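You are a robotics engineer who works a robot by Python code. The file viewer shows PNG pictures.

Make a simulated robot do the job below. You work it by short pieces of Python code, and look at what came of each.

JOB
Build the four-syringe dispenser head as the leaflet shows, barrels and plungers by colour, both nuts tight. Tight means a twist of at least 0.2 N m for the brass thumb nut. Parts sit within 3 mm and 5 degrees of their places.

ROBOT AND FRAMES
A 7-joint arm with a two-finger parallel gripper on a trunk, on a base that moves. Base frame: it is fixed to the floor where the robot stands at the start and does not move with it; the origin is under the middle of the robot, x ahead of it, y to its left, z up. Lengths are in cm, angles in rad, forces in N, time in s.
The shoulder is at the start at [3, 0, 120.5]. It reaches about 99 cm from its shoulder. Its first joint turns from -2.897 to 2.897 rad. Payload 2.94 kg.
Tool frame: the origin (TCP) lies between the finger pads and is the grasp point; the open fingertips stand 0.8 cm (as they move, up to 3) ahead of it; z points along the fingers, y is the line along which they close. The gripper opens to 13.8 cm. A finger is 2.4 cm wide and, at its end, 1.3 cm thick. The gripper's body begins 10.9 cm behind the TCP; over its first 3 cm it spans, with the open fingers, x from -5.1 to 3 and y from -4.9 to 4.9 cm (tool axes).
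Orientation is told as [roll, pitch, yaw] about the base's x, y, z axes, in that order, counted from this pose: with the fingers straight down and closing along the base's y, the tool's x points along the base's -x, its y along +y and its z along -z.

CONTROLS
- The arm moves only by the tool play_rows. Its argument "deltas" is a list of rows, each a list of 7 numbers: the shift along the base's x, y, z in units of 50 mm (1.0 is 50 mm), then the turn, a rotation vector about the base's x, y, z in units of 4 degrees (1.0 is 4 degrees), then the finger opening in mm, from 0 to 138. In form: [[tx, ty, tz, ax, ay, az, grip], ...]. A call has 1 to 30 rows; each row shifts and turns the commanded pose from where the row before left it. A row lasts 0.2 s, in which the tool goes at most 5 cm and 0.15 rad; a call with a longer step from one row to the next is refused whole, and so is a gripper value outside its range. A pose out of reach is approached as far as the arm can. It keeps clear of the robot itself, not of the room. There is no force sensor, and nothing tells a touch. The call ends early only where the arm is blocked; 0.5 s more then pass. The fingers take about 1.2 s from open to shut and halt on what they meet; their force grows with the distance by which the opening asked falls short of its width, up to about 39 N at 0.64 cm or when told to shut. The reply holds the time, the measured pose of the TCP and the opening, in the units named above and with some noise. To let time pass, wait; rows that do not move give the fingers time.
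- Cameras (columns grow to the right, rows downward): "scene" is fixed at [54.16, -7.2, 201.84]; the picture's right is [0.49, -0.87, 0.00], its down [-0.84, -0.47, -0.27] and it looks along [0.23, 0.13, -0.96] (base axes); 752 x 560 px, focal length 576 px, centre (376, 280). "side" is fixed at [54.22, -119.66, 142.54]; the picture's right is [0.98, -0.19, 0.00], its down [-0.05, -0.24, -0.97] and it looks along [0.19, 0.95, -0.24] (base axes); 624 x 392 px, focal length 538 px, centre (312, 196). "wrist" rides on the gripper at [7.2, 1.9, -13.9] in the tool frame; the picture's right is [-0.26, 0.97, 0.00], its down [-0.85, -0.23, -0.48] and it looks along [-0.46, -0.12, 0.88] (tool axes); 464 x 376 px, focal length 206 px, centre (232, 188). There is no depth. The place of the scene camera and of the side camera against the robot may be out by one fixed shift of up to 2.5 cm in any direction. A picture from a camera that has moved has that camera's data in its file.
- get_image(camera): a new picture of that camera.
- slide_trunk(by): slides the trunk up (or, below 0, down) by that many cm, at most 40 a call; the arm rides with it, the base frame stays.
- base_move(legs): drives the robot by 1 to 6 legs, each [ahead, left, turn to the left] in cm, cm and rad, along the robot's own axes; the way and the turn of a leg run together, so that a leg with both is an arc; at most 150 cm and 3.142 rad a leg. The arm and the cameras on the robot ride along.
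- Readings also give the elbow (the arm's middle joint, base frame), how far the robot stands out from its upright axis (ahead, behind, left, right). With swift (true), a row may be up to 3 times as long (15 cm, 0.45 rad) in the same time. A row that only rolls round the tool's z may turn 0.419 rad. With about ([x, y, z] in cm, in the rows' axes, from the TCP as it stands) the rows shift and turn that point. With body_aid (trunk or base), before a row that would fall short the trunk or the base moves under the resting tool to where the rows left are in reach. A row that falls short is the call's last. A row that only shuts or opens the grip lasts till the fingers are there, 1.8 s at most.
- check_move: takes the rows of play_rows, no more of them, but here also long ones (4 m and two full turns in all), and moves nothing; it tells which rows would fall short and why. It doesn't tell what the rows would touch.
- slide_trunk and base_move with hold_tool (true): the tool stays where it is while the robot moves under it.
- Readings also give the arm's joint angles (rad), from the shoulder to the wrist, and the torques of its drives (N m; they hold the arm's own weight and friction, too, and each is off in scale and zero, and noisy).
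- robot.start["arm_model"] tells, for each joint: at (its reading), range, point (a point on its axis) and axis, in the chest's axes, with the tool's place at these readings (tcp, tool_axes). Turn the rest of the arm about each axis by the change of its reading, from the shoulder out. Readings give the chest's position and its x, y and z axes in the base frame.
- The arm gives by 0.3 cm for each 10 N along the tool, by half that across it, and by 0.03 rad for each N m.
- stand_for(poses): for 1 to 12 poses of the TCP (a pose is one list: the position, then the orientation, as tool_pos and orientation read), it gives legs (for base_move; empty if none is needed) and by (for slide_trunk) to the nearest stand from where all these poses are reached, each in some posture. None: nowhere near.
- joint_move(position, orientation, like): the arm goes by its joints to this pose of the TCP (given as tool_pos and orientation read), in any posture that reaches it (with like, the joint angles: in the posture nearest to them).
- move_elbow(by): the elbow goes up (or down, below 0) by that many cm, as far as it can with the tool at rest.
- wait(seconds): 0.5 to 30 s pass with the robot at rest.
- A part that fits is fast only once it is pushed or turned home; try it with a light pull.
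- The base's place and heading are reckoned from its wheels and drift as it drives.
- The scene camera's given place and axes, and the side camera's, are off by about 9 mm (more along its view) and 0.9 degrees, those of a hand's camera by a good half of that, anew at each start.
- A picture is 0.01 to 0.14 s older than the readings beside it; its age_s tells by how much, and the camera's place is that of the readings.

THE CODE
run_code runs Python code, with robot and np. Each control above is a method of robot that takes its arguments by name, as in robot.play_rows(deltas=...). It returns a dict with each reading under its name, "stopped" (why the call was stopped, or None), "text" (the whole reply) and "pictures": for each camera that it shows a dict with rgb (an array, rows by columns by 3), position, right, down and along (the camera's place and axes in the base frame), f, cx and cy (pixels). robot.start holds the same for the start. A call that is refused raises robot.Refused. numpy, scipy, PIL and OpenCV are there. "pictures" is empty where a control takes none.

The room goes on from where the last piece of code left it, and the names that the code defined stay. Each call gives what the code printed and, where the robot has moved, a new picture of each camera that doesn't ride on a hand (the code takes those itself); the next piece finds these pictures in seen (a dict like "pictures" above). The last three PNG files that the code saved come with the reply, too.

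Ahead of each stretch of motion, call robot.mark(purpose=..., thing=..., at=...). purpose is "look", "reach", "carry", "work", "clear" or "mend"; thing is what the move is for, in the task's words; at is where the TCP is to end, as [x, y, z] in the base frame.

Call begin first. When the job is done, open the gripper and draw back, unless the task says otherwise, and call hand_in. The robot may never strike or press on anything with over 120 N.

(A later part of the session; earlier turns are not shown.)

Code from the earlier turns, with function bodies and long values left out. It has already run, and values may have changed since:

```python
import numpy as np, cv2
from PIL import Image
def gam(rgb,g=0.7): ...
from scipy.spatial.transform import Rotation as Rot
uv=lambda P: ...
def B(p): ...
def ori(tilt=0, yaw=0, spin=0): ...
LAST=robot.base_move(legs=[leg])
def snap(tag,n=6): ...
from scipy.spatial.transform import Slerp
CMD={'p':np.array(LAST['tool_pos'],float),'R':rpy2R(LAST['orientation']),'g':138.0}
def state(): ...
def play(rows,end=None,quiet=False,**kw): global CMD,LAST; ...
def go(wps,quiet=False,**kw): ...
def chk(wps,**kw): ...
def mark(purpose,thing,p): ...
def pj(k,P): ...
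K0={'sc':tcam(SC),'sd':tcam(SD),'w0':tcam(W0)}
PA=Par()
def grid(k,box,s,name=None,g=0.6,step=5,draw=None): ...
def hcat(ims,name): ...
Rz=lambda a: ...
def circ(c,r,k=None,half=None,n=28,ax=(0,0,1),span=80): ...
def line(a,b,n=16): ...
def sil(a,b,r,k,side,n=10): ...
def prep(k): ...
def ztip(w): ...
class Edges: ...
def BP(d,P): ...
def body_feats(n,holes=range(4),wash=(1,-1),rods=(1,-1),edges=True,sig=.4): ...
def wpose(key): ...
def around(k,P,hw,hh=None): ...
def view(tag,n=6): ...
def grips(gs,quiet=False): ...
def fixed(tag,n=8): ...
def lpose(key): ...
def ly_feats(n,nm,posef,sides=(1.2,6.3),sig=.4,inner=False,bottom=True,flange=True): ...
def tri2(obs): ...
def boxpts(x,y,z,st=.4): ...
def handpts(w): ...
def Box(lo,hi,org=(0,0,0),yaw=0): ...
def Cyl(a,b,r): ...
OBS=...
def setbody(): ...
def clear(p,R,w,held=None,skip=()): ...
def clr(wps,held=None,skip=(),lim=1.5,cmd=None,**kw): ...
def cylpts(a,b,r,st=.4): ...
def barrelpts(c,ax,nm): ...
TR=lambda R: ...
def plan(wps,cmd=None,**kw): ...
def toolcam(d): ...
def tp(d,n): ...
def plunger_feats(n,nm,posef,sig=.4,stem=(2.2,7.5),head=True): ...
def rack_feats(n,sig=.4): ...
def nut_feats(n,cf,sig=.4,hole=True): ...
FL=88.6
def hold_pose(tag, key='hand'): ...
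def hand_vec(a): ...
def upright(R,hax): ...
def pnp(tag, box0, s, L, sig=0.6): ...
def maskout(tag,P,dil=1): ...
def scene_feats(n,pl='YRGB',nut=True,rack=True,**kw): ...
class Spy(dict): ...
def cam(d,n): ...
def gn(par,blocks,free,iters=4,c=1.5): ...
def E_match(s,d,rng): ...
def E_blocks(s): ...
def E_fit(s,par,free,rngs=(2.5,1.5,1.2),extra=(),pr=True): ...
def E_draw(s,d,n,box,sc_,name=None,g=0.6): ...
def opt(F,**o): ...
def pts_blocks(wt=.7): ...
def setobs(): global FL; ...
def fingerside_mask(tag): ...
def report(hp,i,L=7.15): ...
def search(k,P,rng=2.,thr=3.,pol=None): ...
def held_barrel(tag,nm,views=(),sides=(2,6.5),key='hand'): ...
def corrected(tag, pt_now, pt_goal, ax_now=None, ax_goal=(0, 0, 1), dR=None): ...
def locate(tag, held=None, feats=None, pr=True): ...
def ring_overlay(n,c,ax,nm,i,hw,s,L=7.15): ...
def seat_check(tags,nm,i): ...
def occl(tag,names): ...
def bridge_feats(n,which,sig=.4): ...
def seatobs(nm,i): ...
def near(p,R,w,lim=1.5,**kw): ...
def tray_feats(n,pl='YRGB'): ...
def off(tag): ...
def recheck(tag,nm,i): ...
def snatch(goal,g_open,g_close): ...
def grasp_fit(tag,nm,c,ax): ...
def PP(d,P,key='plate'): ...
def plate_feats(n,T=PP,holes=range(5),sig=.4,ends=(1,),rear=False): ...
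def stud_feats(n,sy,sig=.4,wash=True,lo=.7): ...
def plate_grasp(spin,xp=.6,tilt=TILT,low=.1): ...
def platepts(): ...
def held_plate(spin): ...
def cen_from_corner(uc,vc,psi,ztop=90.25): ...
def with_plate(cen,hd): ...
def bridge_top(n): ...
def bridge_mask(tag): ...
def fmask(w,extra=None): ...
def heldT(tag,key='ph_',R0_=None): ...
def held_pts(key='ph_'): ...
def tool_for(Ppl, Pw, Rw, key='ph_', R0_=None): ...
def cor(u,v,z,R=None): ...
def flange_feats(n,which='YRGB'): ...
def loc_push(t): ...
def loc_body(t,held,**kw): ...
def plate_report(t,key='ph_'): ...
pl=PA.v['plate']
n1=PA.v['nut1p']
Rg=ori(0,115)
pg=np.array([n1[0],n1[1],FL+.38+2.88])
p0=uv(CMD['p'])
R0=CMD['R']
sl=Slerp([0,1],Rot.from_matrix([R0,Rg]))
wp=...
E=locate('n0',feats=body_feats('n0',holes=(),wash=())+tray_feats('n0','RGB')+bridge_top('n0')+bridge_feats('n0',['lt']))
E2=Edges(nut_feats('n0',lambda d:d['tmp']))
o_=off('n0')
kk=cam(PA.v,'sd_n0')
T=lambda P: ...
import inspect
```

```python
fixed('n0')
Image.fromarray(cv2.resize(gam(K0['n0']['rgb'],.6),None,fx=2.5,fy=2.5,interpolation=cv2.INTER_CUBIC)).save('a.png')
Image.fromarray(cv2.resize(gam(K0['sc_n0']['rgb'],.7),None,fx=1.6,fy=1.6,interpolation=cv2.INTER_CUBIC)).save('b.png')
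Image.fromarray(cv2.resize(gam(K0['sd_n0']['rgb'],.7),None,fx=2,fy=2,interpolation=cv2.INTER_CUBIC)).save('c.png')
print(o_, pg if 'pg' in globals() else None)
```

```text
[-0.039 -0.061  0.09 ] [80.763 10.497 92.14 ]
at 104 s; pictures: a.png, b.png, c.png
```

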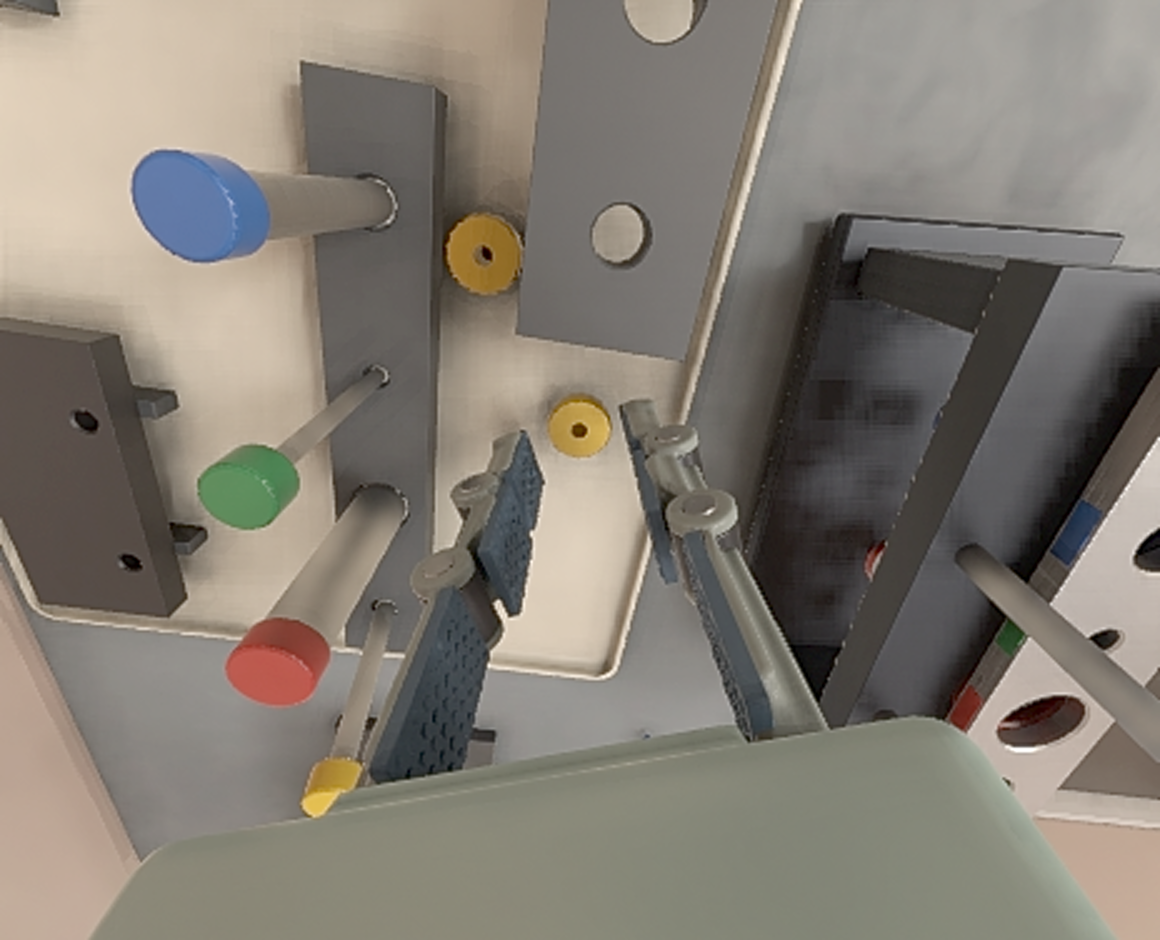

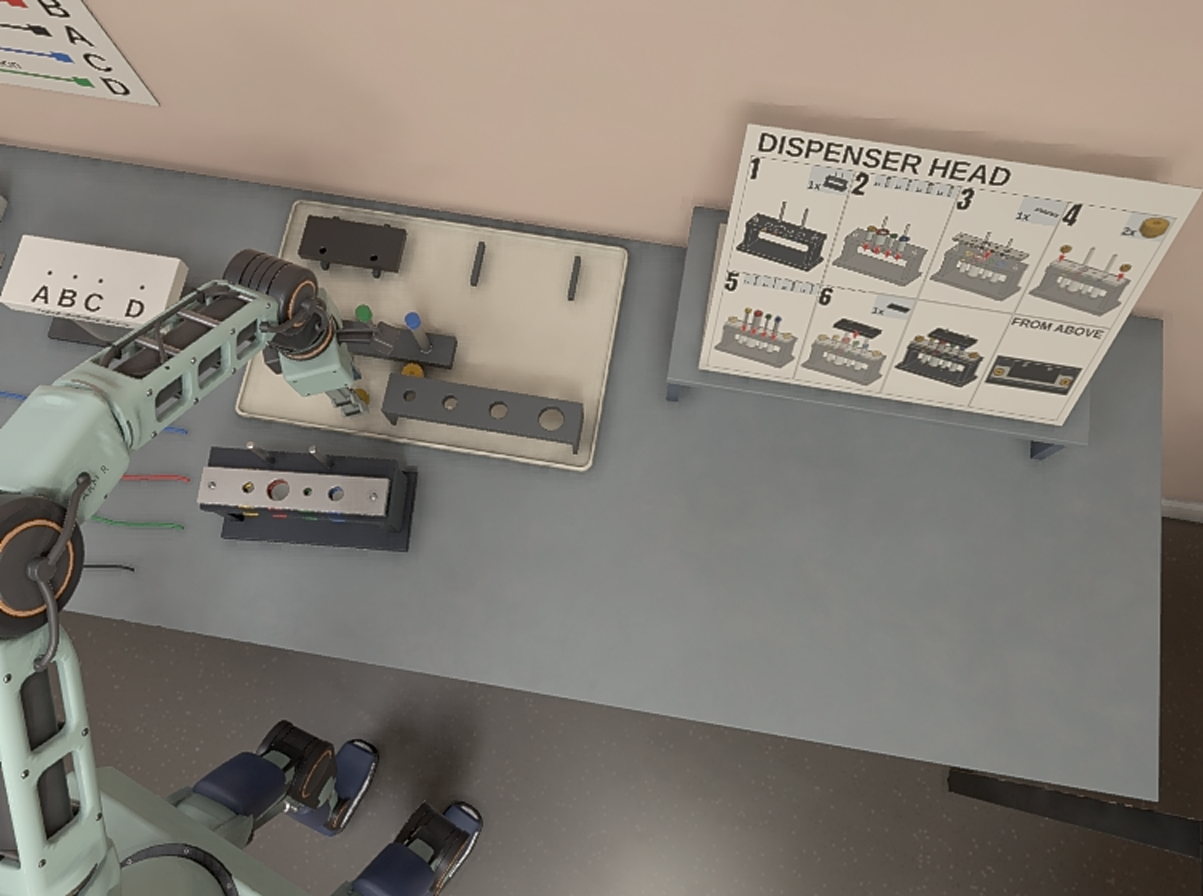

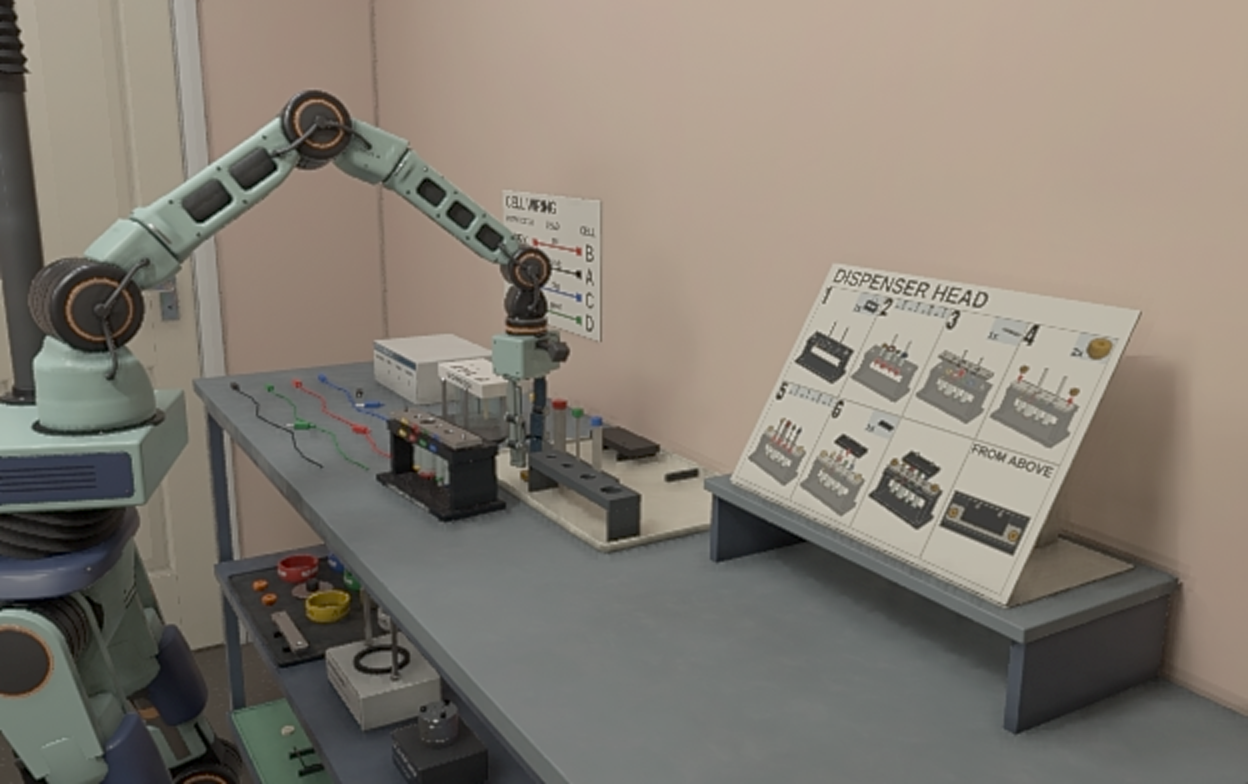

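```python
pg=np.array([80.757,10.503,92.14])
clr([(pg-o_,Rg,35)],skip=('nut1',))
go([(pg-o_,Rg,35)],speed=7)
grips([14])
view('n1')
Image.fromarray(cv2.resize(gam(K0['n1']['rgb'],.6),None,fx=2.5,fy=2.5,interpolation=cv2.INTER_CUBIC)).save('a.png')
```

```text
3 rows; near: [((0.27, 'f+', 2), 'floor'), ((0.52, 'f+', 2), 'rimF')]
t 105.0 tcp [80.75  10.414 91.87 ] cmd [80.796 10.564 92.05 ] rot err deg [-0.159 -0.201 -0.024] grip 3.5 stopped None
  q [-0.511, 0.92, -0.278, 1.407, 0.29, 0.853, -2.204] tau [0.24, -21.41, -1.83, -7.57, -0.06, -0.12, -0.1] chest [14.06, 18.01, 120.36] elbow [ 52.625  15.304 139.58 ]
t 105.8 tcp [80.75  10.414 91.9  ] cmd [80.796 10.564 92.05 ] rot err deg [-0.159 -0.201 -0.024] grip 2.55 stopped None
  q [-0.511, 0.92, -0.278, 1.407, 0.29, 0.853, -2.204] tau [0.28, -21.27, -1.66, -7.05, -0.05, -0.1, -0.19] chest [14.04, 18.0, 120.36] elbow [ 52.625  15.304 139.58 ]
n1 tcp(cam) [80.934 10.472 92.198] minus cmd [ 0.138 -0.092  0.148] rot [-0.203 -0.117 -0.174]
at 106 s; pictures: scene, side, a.png
```

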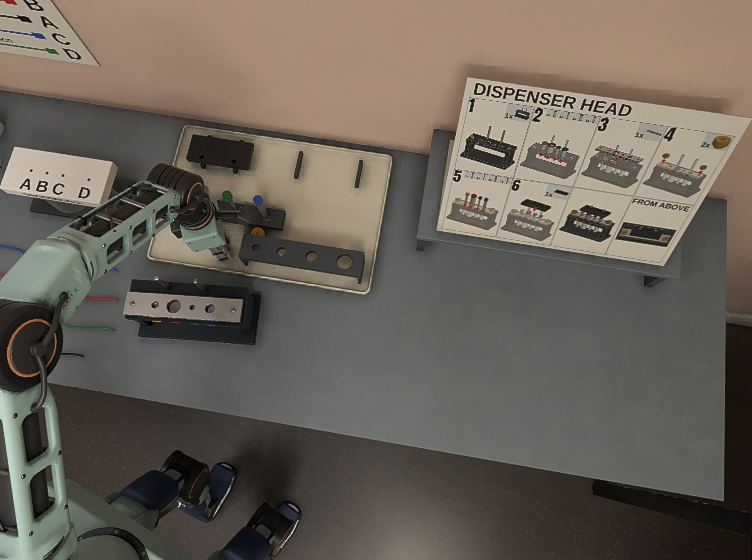

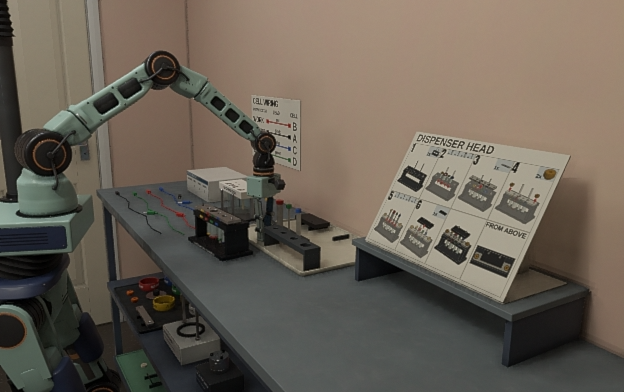

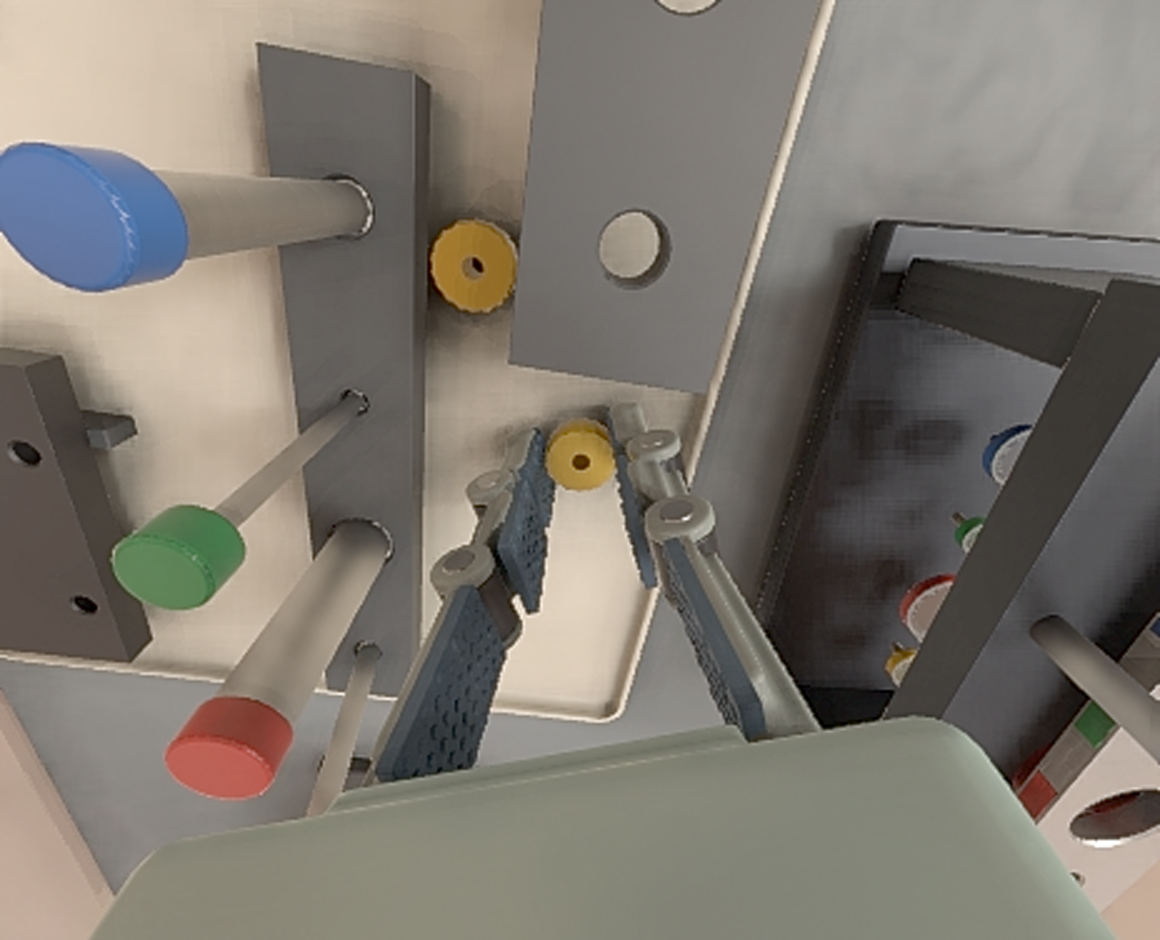

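```python
E=locate('n1',feats=tray_feats('n1','RGB')+bridge_top('n1')+nut_feats('n1',lambda d:d['nut2p']))
print(tp(PA.v,'n1')[0],off('n1'))
PA.add('tmp',np.array([80.76,10.5,90.37]),[.3,.3,.02])
E2=Edges(opt(nut_feats('n1',lambda d:d['tmp']),mask=K0['n1']['mask'])); E2.fit(PA,['tmp'],rngs=(2.5,1.5,1.1))
p,R=tp(PA.v,'n1'); nh=R.T@(PA.v['tmp']-p); print('nut top in tool',nh, 'axis',R.T@[0,0,1])
k=cam(PA.v,'n1'); c=PA.v['tmp']
hcat([grid(k,around(k,c,30),10,draw=[(pj(k,circ(c,PA.v['nutd'][0],n=40)[0] if isinstance(circ(c,1,n=4),tuple) else circ(c,PA.v['nutd'][0],n=40)),(255,0,0))]),grid(k,around(k,PA.v['nut2p'],30),10)],'a.png')
```

```text
edges 211 median |r|/sig 0.59
   e_n1 [-0.057 -0.166 -0.013  0.003 -0.     0.   ] +- [0.011 0.01  0.007 0.001 0.001 0.001]
[80.876 10.357 92.214] [ 0.08  -0.207  0.164]
edges 26 median |r|/sig 0.78
   tmp [80.827 10.501 90.374] +- [0.014 0.015 0.02 ]
nut top in tool [-0.153 -0.012  1.84 ] axis [ 0.001 -0.002 -1.   ]
at 106 s; pictures: a.png
```

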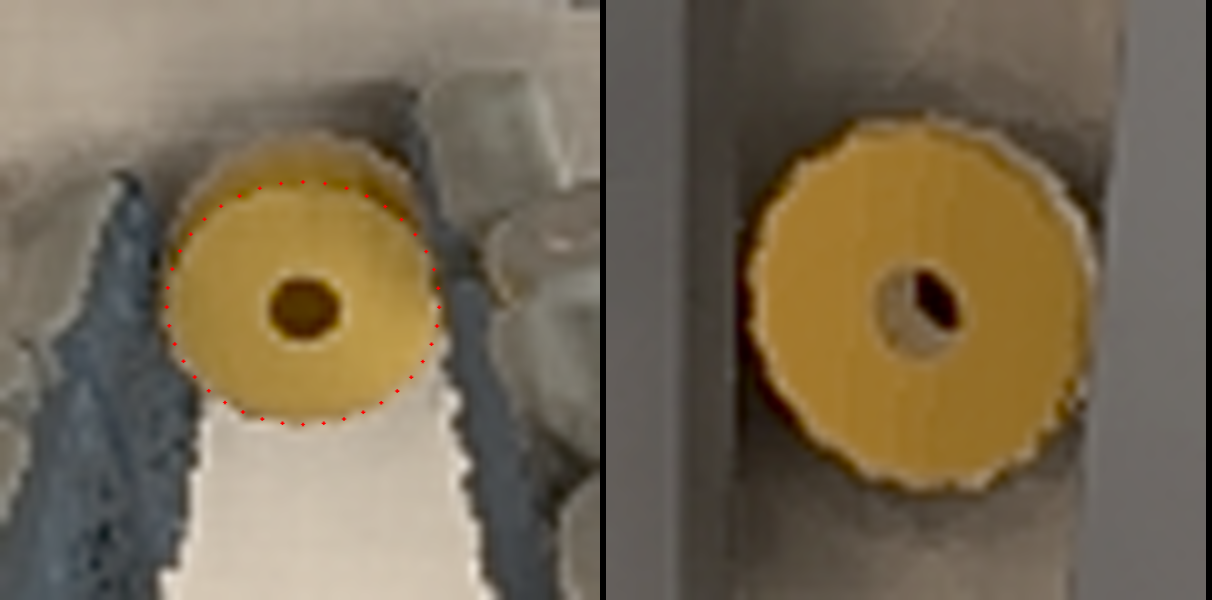

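```python
NH=1.49
nh1=nh.copy()
heldN=np.array([[nh[0]+1.3*np.cos(t),nh[1]+1.3*np.sin(t),nh[2]+z] for t in np.linspace(0,2*np.pi,16,endpoint=False) for z in(0,NH)])
SL=BP(PA.v,np.r_[PA.v['studLp'],1.98]); SR=BP(PA.v,np.r_[PA.v['studRp'],1.98]); print(SL,SR)
R1=ori(0,160)
def tcp_for_nut(bottom,R,nh): return np.asarray(bottom,float)-TR(R)@(nh+[0,0,NH])
p1=tcp_for_nut(SL+[0,0,3.2],R1,nh)-np.array([-.06,-.08,.13])
p0=uv(CMD['p'])
W=[(p0+[0,0.1,3.],None,14),((79.2,13.5,101.5),ori(0,124),14),((72.5,20.6,106.4),ori(0,146),14),(p1,R1,14)]
clr(W,held=heldN,skip=('nut1',),lim=2); chk(W)
print(robot.start['arm_model'])
```

```text
[ 65.384  21.314 100.092] [ 67.048   2.998 100.092]
12 rows; near: [((0.33, 'held', 0), 'floor'), ((1.49, 'f+', 0), 'rimF')]
12 every row is in reach
{'at': [-1.27793, 0.12741, -0.60441, 1.65894, 0.0733, 1.37689, 0.66078], 'range': [[-2.86234, 2.86234], [-1.46608, 2.05949], [-2.56563, 2.56563], [0.03491, 2.56563], [-2.86234, 2.86234], [-2.00713, 2.00713], [-3.00197, 3.00197]], 'point': [[3.0, 0.0, -14.0], [3.0, 0.0, 0.0], [3.4, 1.32, 10.71], [6.99, 6.49, 35.35], [16.01, 13.86, 36.55], [34.42, 28.24, 31.99], [34.43, 28.24, 24.99]], 'axis': [[0.0, 0.0, -1.0], [-0.9574, 0.2887, 0.0], [0.0367, 0.1217, 0.9919], [-0.625, 0.7772, -0.0722], [0.7735, 0.6042, -0.1915], [-0.6157, 0.788, -0.0004], [0.0012, 0.0004, -1.0]], 'slides': [False, False, False, False, False, False, False], 'tcp': [34.45, 28.25, 4.79], 'tool_axes': [[-1.0, -0.0024, -0.0012], [-0.0024, 1.0, 0.0004], [0.0012, 0.0004, -1.0]]}
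at 106 s; pictures: scene, side
```

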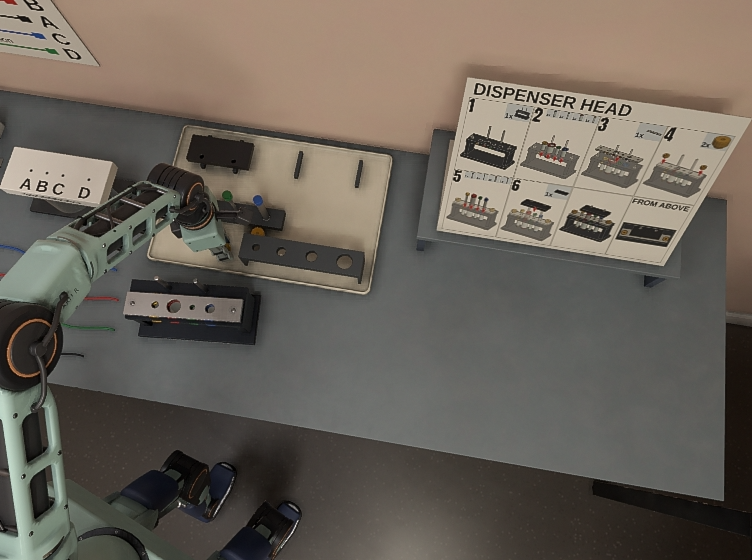

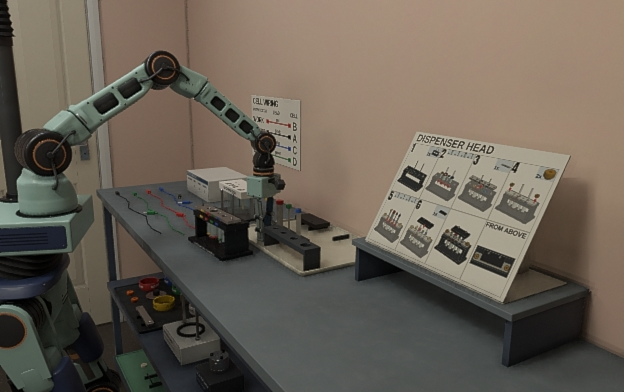

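```python
mark('carry','first thumb nut',tcp_for_nut(SL,R1,nh))
go(W,speed=15)
view('n2')
Image.fromarray(cv2.resize(gam(K0['n2']['rgb'],.6),None,fx=2.5,fy=2.5,interpolation=cv2.INTER_CUBIC)).save('a.png')
```

```text
t 108.8 tcp [ 65.35   21.078 106.43 ] cmd [ 65.583  21.331 106.491] rot err deg [0.059 0.162 0.021] grip 2.55 stopped None
  q [-0.695, 0.344, -0.143, 1.922, 0.065, 0.883, -2.62] tau [0.34, -14.45, -0.21, -7.44, -0.08, 0.03, -0.15] chest [14.07, 18.09, 120.69] elbow [ 36.652  15.864 153.3  ]
n2 tcp(cam) [ 65.578  21.229 106.668] minus cmd [-0.004 -0.102  0.177] rot [ 0.039  0.18  -0.028]
at 109 s; pictures: scene, side, a.png
```

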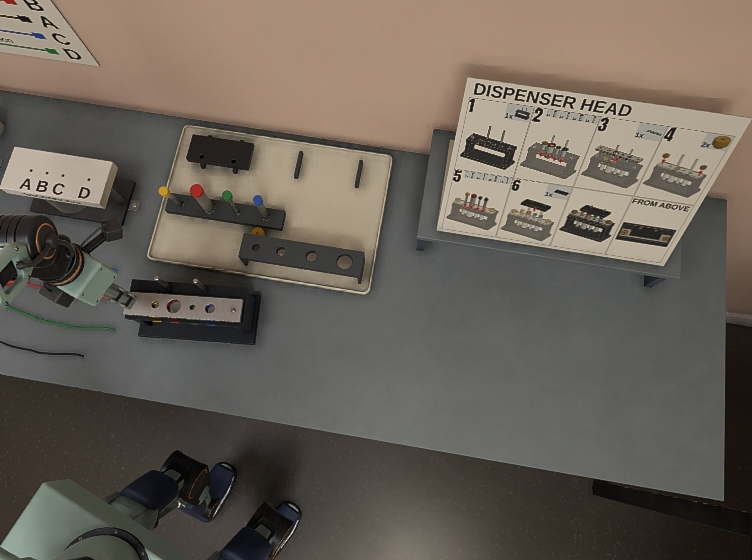

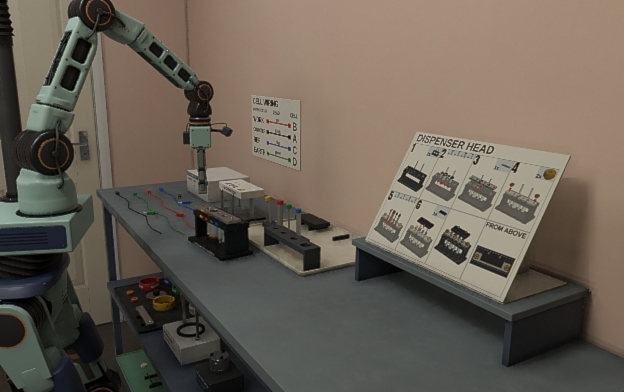

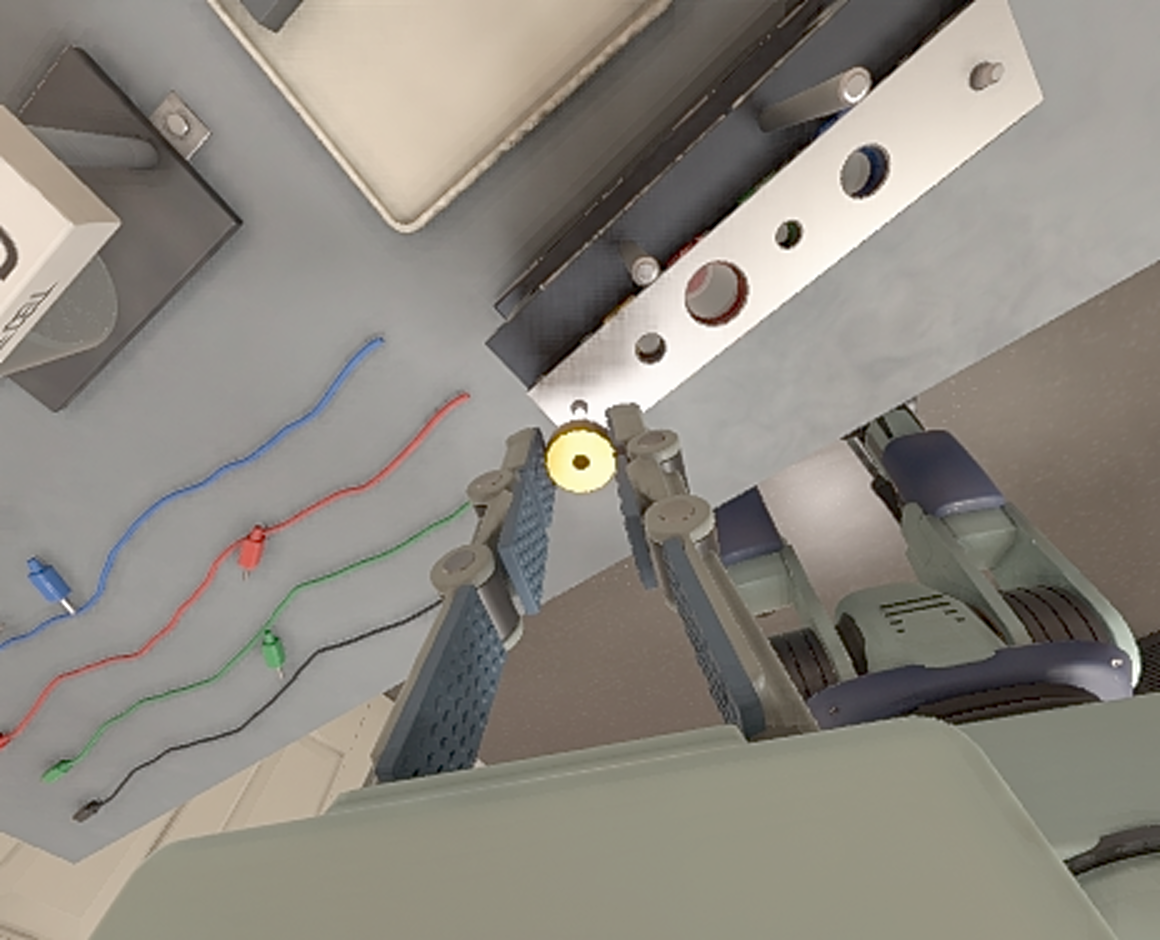

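```python
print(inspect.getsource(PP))
def rodtop_feats(n):
    return [(n,lambda d,k,sy=sy:circ(BP(d,[d['rod'][0],sy*d['rod'][1],d['rod'][2]-.08]),d['rod'][3],k,'far',12),.5) for sy in(1,-1)]
def head_feats(n,holes=(1,2,3,4)):
    return plate_feats(n,holes=holes,ends=(1,-1),rear=False)+body_feats(n,holes=(),wash=(),edges=False)
def loc_head(t,held=None,extra=(),**kw):
    return locate(t,held,feats=head_feats(t,**kw)+list(extra))
E=loc_head('n2',heldN)
p,R=tp(PA.v,'n2'); print(p,off('n2'),'nut bottom - stud top',p+R@(nh+[0,0,NH])-SL)
k=cam(PA.v,'n2')
dr=[(pj(k,circ(SL,.25,n=12)),(255,0,0)),(pj(k,circ(SL-[0,0,.69],.339,n=12)),(0,200,0)),(pj(k,circ(p+R@nh,1.24,n=30)),(255,0,0)),(pj(k,circ(p+R@nh,.29,n=12)),(255,0,0)),
(pj(k,circ(SR,.25,n=12)),(255,0,0)),(pj(k,circ(SR-[0,0,.69],.339,n=12)),(0,200,0))]
hcat([grid(k,around(k,SL,20,36),14,g=1,draw=dr),grid(k,around(k,SR,20,20),14,g=1,draw=dr)],'a.png')
hcat([grid(k,around(k,SL,20,36),14,g=1),grid(k,around(k,SR,20,20),14,g=1)],'b.png')
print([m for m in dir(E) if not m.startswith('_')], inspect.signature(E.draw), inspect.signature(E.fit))
```

```text
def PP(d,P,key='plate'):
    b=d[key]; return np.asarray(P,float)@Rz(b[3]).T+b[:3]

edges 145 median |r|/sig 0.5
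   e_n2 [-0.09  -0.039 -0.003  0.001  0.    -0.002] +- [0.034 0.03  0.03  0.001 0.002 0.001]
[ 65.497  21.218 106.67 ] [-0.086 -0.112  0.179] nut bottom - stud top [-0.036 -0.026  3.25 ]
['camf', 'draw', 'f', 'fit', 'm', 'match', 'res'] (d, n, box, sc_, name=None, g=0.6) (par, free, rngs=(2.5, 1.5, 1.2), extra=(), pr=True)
at 109 s; pictures: a.png, b.png
```

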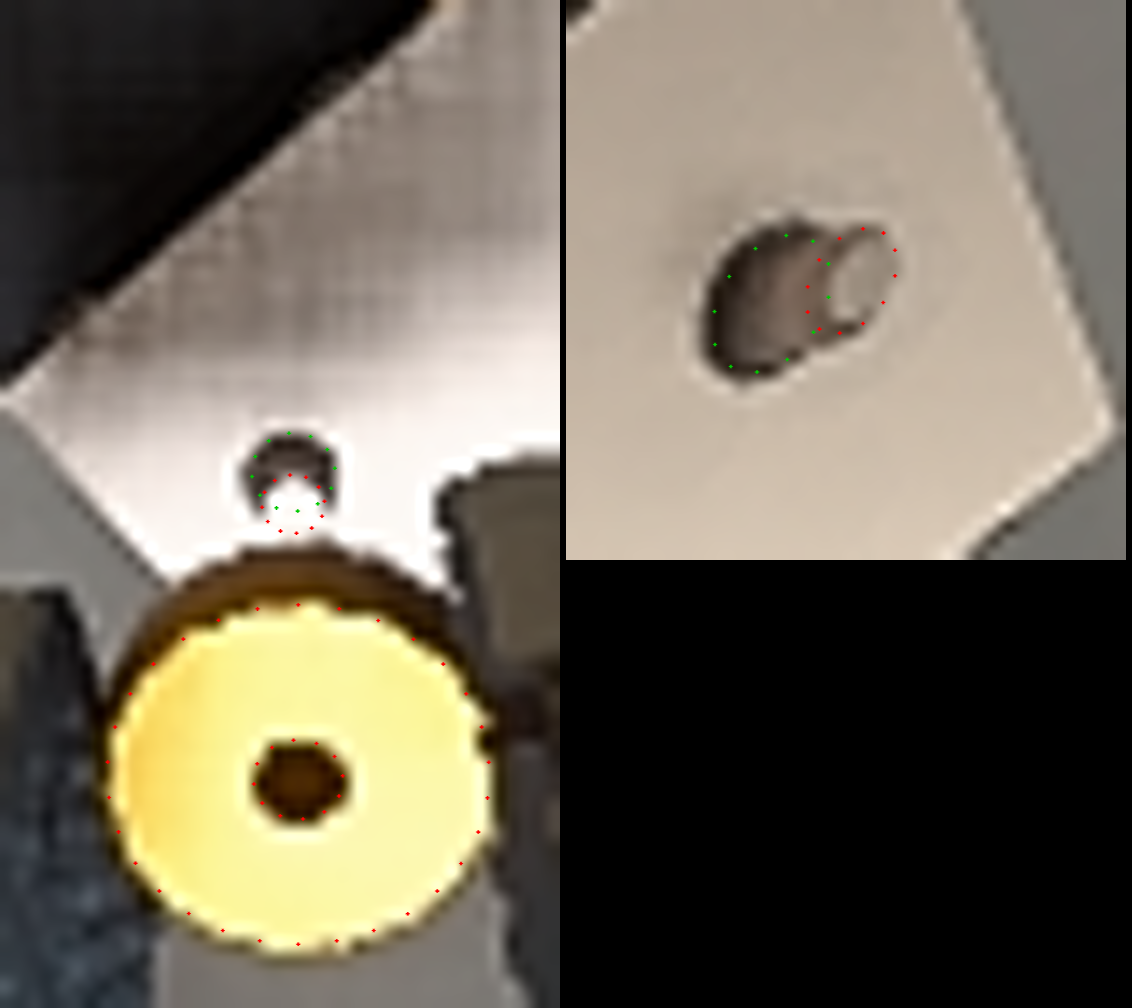

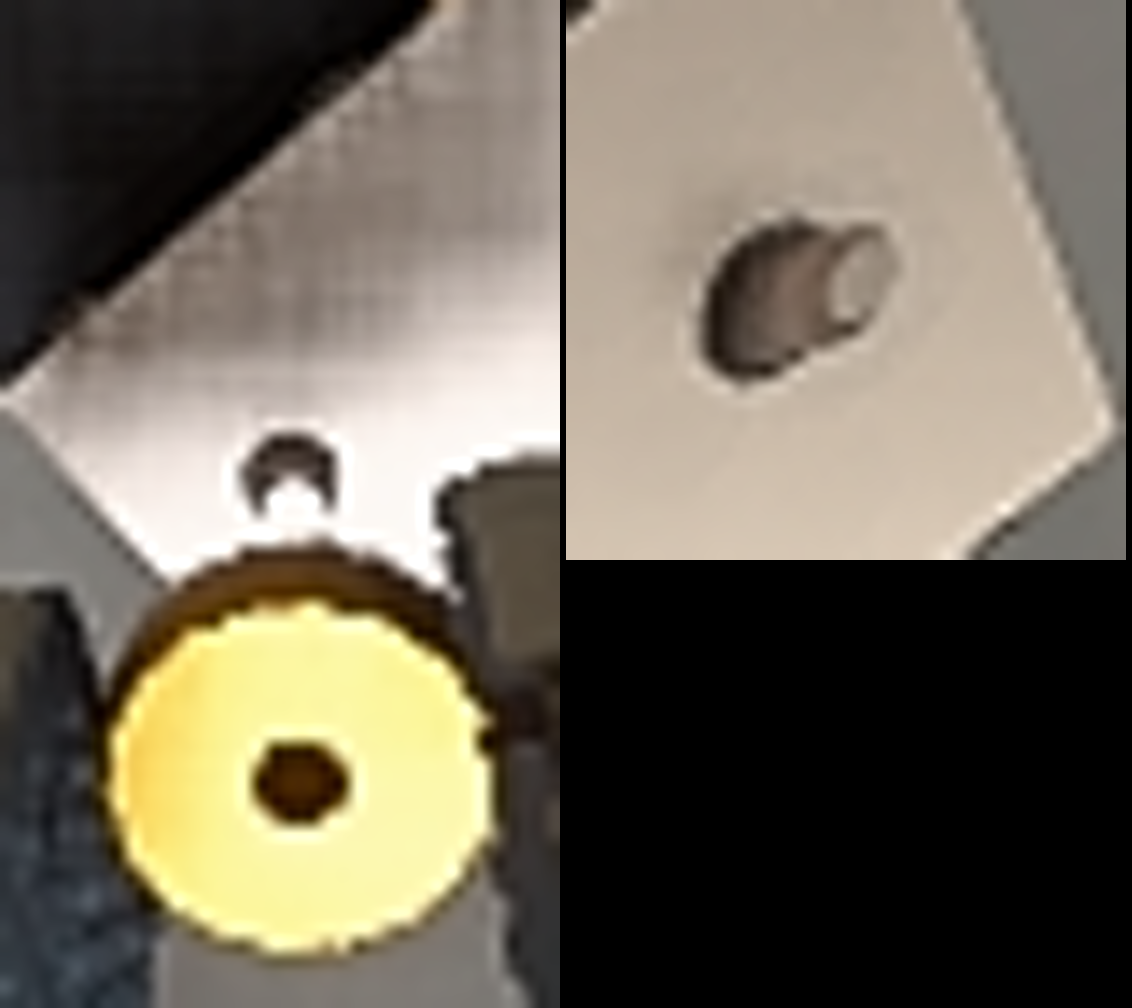

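```python
def fit_nut_hand(tag,nh0,zsig=.01):
    PA.add('nh',np.array(nh0),[.2,.2,zsig])
    def cf(d):
        p,R=tp(d,tag); return p+R@d['nh']
    F=[(tag,lambda d,k:circ(cf(d),1.24,n=28),.4),(tag,lambda d,k:circ(cf(d),.29,n=12),.3)]
    E=Edges(opt(F,mask=K0[tag]['mask'])); E.fit(PA,['nh'],rngs=(2,1.3,1.)); return PA.v['nh'].copy()
nh=fit_nut_hand('n2',nh1); print(nh)
tau_free=np.array(LAST['joint torques'])
p,R=tp(PA.v,'n2')
dR=Rz(np.radians(15))
pc,Rc=corrected('n2',p+R@(nh+[0,0,NH]),SL+[0,0,-.2],dR=dR)
print(pc)
go([(pc+[0,0,.9],Rc,14),(pc,Rc,14,2.5)],speed=7)
view('n3')
E=loc_head('n3',heldN); nh3=fit_nut_hand('n3',nh)
p,R=tp(PA.v,'n3'); print(p,off('n3'),'nut bottom - stud top',p+R@(nh3+[0,0,NH])-SL)
Image.fromarray(cv2.resize(gam(K0['n3']['rgb'],.8),None,fx=2.5,fy=2.5,interpolation=cv2.INTER_CUBIC)).save('a.png')
```

```text
edges 26 median |r|/sig 0.4
   nh [-0.178 -0.007  1.838] +- [0.01  0.011 0.01 ]
[-0.178 -0.007  1.838]
[ 65.658  21.401 103.041]
t 110.3 tcp [ 65.436  21.345 103.02 ] cmd [ 65.658  21.401 103.041] rot err deg [0.176 0.042 0.262] grip 2.55 stopped None
  q [-0.639, 0.401, -0.073, 1.948, 0.042, 0.794, -2.864] tau [0.43, -13.92, 0.26, -6.82, 0.09, -0.83, -0.2] chest [14.02, 18.04, 120.7] elbow [ 38.642  16.098 152.55 ]
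n3 tcp(cam) [ 65.521  21.37  103.361] minus cmd [-0.137 -0.031  0.32 ] rot [0.155 0.144 0.282]
edges 145 median |r|/sig 0.62
   e_n3 [ 0.008 -0.084 -0.066  0.001  0.     0.001] +- [0.028 0.024 0.032 0.001 0.002 0.001]
edges 27 median |r|/sig 0.44
   nh [-0.173 -0.006  1.837] +- [0.01  0.011 0.01 ]
[ 65.522  21.294 103.3  ] [-0.136 -0.107  0.26 ] nut bottom - stud top [-0.043  0.013 -0.118]
at 110 s; pictures: scene, side, a.png
```

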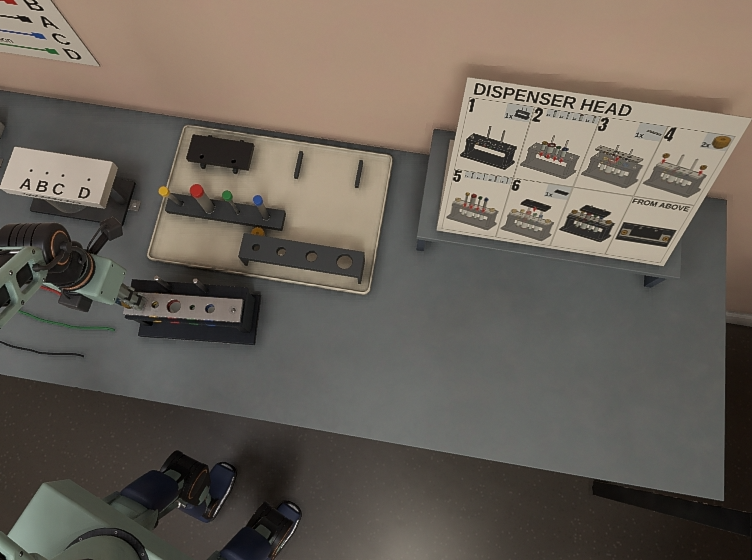

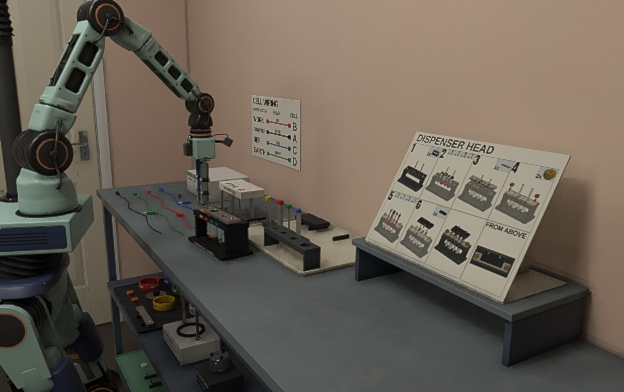

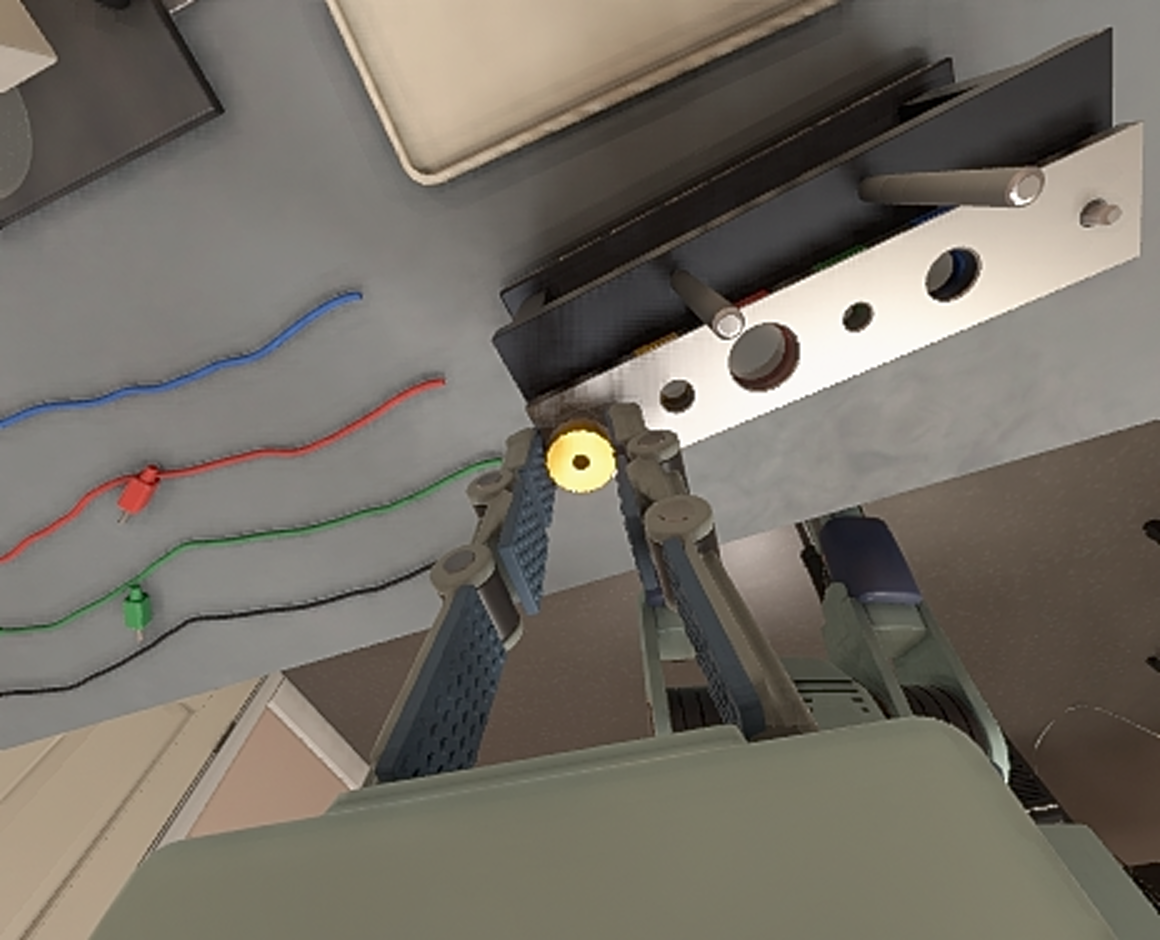

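```python
def rd(n=12):
    L=[robot.get_image(camera='side') for _ in range(n)]
    return {k:np.mean([l[k] for l in L],0) for k in('joint torques','joint angles','tool_pos','gripper_width') if k in L[0]}
r0=rd(); print(r0)
def twist_rows(ang,dz=0.,g=None,nh_=(0,0,0),dxy=(0,0),step=.41,ease=True,cmd=None):
    # ang>0: clockwise from above, about the vertical through the point nh_ of the tool
    cmd=cmd or CMD; g=cmd['g'] if g is None else g
    n=max(1,int(np.ceil(abs(ang)/step)))
    w=np.ones(n)
    if ease and n>=4:
        n=int(np.ceil(abs(ang)/step+1)); w=np.ones(n); w[0]=w[-1]=.5
    f=np.r_[0,np.cumsum(w)/w.sum()]
    e=cmd['R']@np.array([nh_[0],nh_[1],0]); e[2]=0; c=cmd['p']+e
    P=np.array([c-Rz(-ang*t)@e+[0,0,dz*t]+B(np.r_[dxy,0])*min(1,t*6) for t in f]); P[0]=cmd['p']
    G=np.broadcast_to(g,(n,))
    rows=[[float(x) for x in np.r_[(P[i+1]-P[i])/5,0,0,-ang*(f[i+1]-f[i])/np.radians(4),G[i]]] for i in range(n)]
    return rows,{'p':P[-1],'R':Rz(-ang)@cmd['R'],'g':float(G[-1])}
mark('work','first thumb nut',uv(CMD['p'])+[0,0,-.5])
rows,end=twist_rows(5.72,dz=-.15,nh_=nh3,dxy=(-.045,0))
print(len(rows),np.round(rows,3)[:3])
try:
    play(rows,end)
    r1=rd(); print(r1)
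    view('n4'); E=loc_head('n4',heldN); nh4=fit_nut_hand('n4',nh3)
    p,R=tp(PA.v,'n4'); print(p,off('n4'),'nut bottom - stud top',p+R@(nh4+[0,0,NH])-SL)
    Image.fromarray(cv2.resize(gam(K0['n4']['rgb'],.8),None,fx=2.5,fy=2.5,interpolation=cv2.INTER_CUBIC)).save('a.png')
except robot.Refused as e: print('refused',e)
```

```text
{}
15 [[-0.001 -0.008 -0.001  0.     0.    -2.926 14.   ]
 [-0.006 -0.015 -0.002  0.     0.    -5.852 14.   ]
 [-0.011 -0.013 -0.002  0.     0.    -5.852 14.   ]]
t 113.7 tcp [ 65.316  21.25  102.87 ] cmd [ 65.598  21.496 102.891] rot err deg [ 0.234 -0.331 -0.207] grip 2.55 stopped None
  q [-1.529, 0.885, -1.33, 1.958, 0.974, 1.143, 2.11] tau [0.62, -11.69, -6.16, -4.3, -0.19, -0.44, -0.17] chest [13.97, 18.01, 120.62] elbow [ 36.237  36.173 142.69 ]
{}
n4 tcp(cam) [ 65.423  21.466 103.125] minus cmd [-0.176 -0.03   0.234] rot [ 0.246 -0.28  -0.204]
edges 119 median |r|/sig 0.59
   e_n4 [ 0.087  0.013 -0.012 -0.003 -0.003  0.005] +- [0.03  0.027 0.039 0.001 0.002 0.001]
edges 26 median |r|/sig 0.59
   nh [-0.176  0.001  1.836] +- [0.01  0.012 0.01 ]
[ 65.561  21.393 103.094] [-0.038 -0.103  0.203] nut bottom - stud top [ 0.047  0.001 -0.325]
at 114 s; pictures: scene, side, a.png
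```

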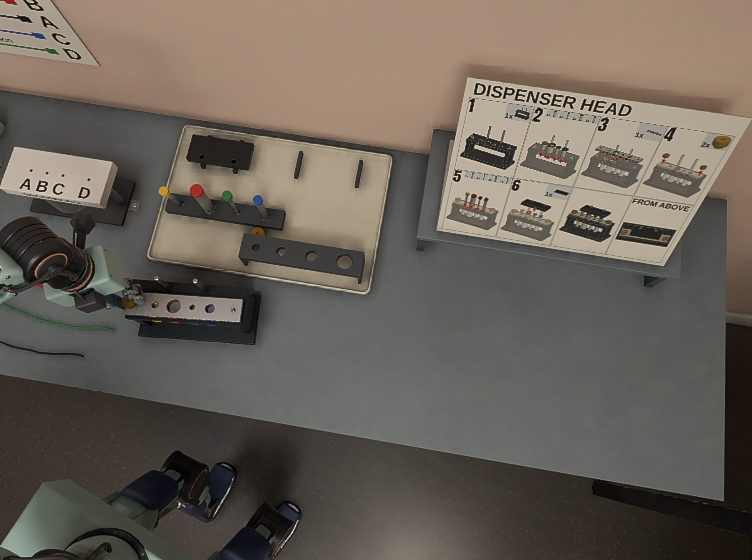

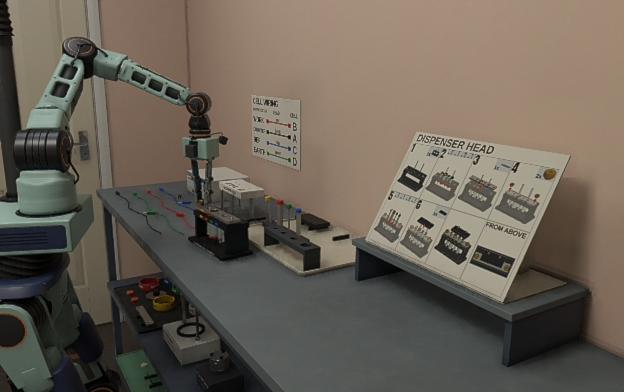

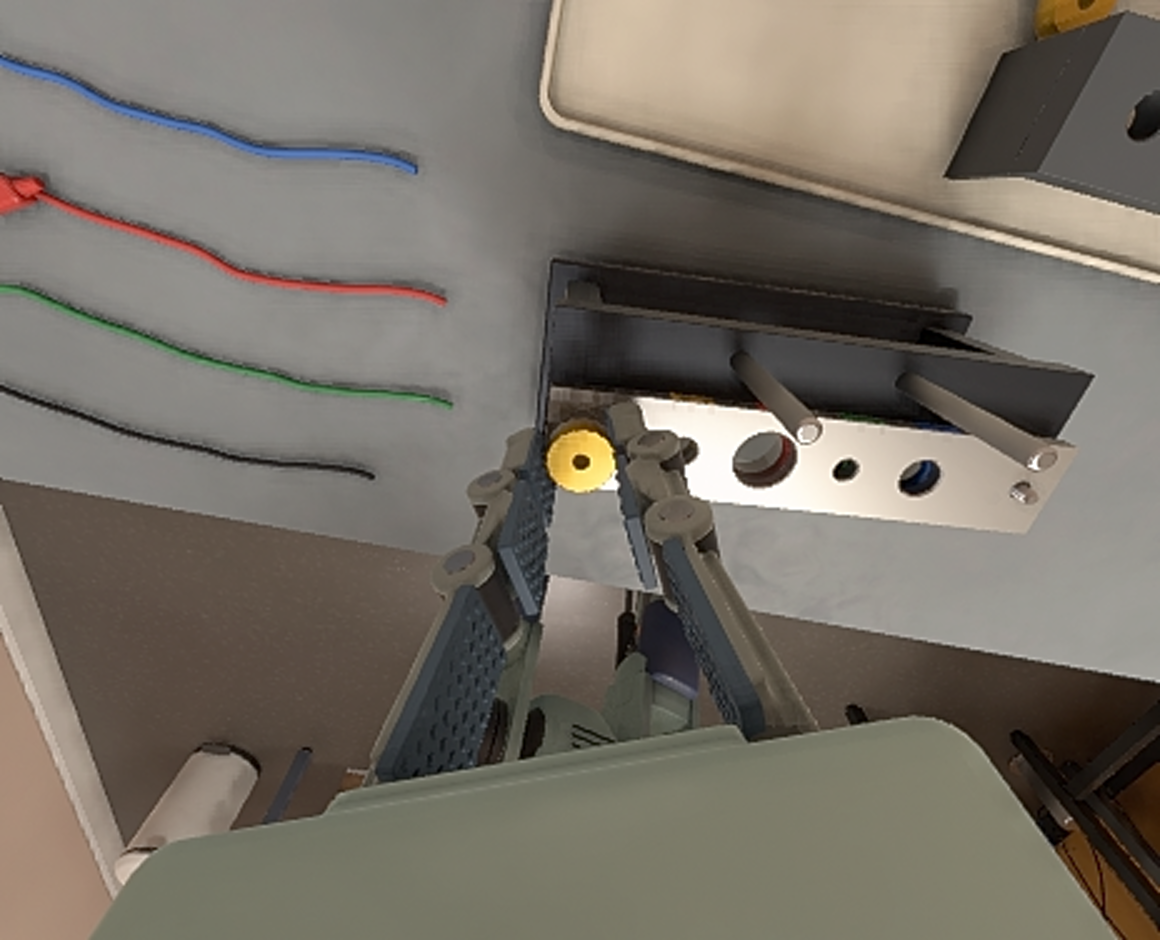

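```python
fixed('n4')
def shift_of(a,b,box):
    x0,y0,x1,y1=box
    A=cv2.cvtColor(np.clip(K0[a]['rgb'],0,255).astype(np.float32),cv2.COLOR_RGB2GRAY)[y0:y1,x0:x1]; Bq=cv2.cvtColor(np.clip(K0[b]['rgb'],0,255).astype(np.float32),cv2.COLOR_RGB2GRAY)[y0:y1,x0:x1]
    w=np.eye(2,3,dtype=np.float32); cc,w=cv2.findTransformECC(A,Bq,w,cv2.MOTION_TRANSLATION,(3,100,1e-6),None,1); return np.round(w[:,2],2),round(cc,3)
def body_moved(t):
    print('sc right',shift_of('sc_n0','sc_'+t,(240,315,266,350)),'sc left',shift_of('sc_n0','sc_'+t,(134,324,175,346)),'sd',shift_of('sd_n0','sd_'+t,(215,235,258,264)))
body_moved('n4')
k=cam(PA.v,'n4')
E=Edges(opt(head_feats('n4'),mask=K0['n4']['mask'])); 
hcat([grid(K0['sc_n0'],(110,260,280,360),4),grid(K0['sc_n4'],(110,260,280,360),4)],'a.png')
hcat([grid(K0['sd_n0'],(180,180,270,270),7),grid(K0['sd_n4'],(180,180,270,270),7)],'b.png')
```

```text
sc right (array([ 0.08, -0.19], dtype=float32), 0.984) sc left (array([ 0.18, -0.16], dtype=float32), 0.989) sd (array([ 0.04, -0.21], dtype=float32), 0.982)
at 114 s; pictures: a.png, b.png
```

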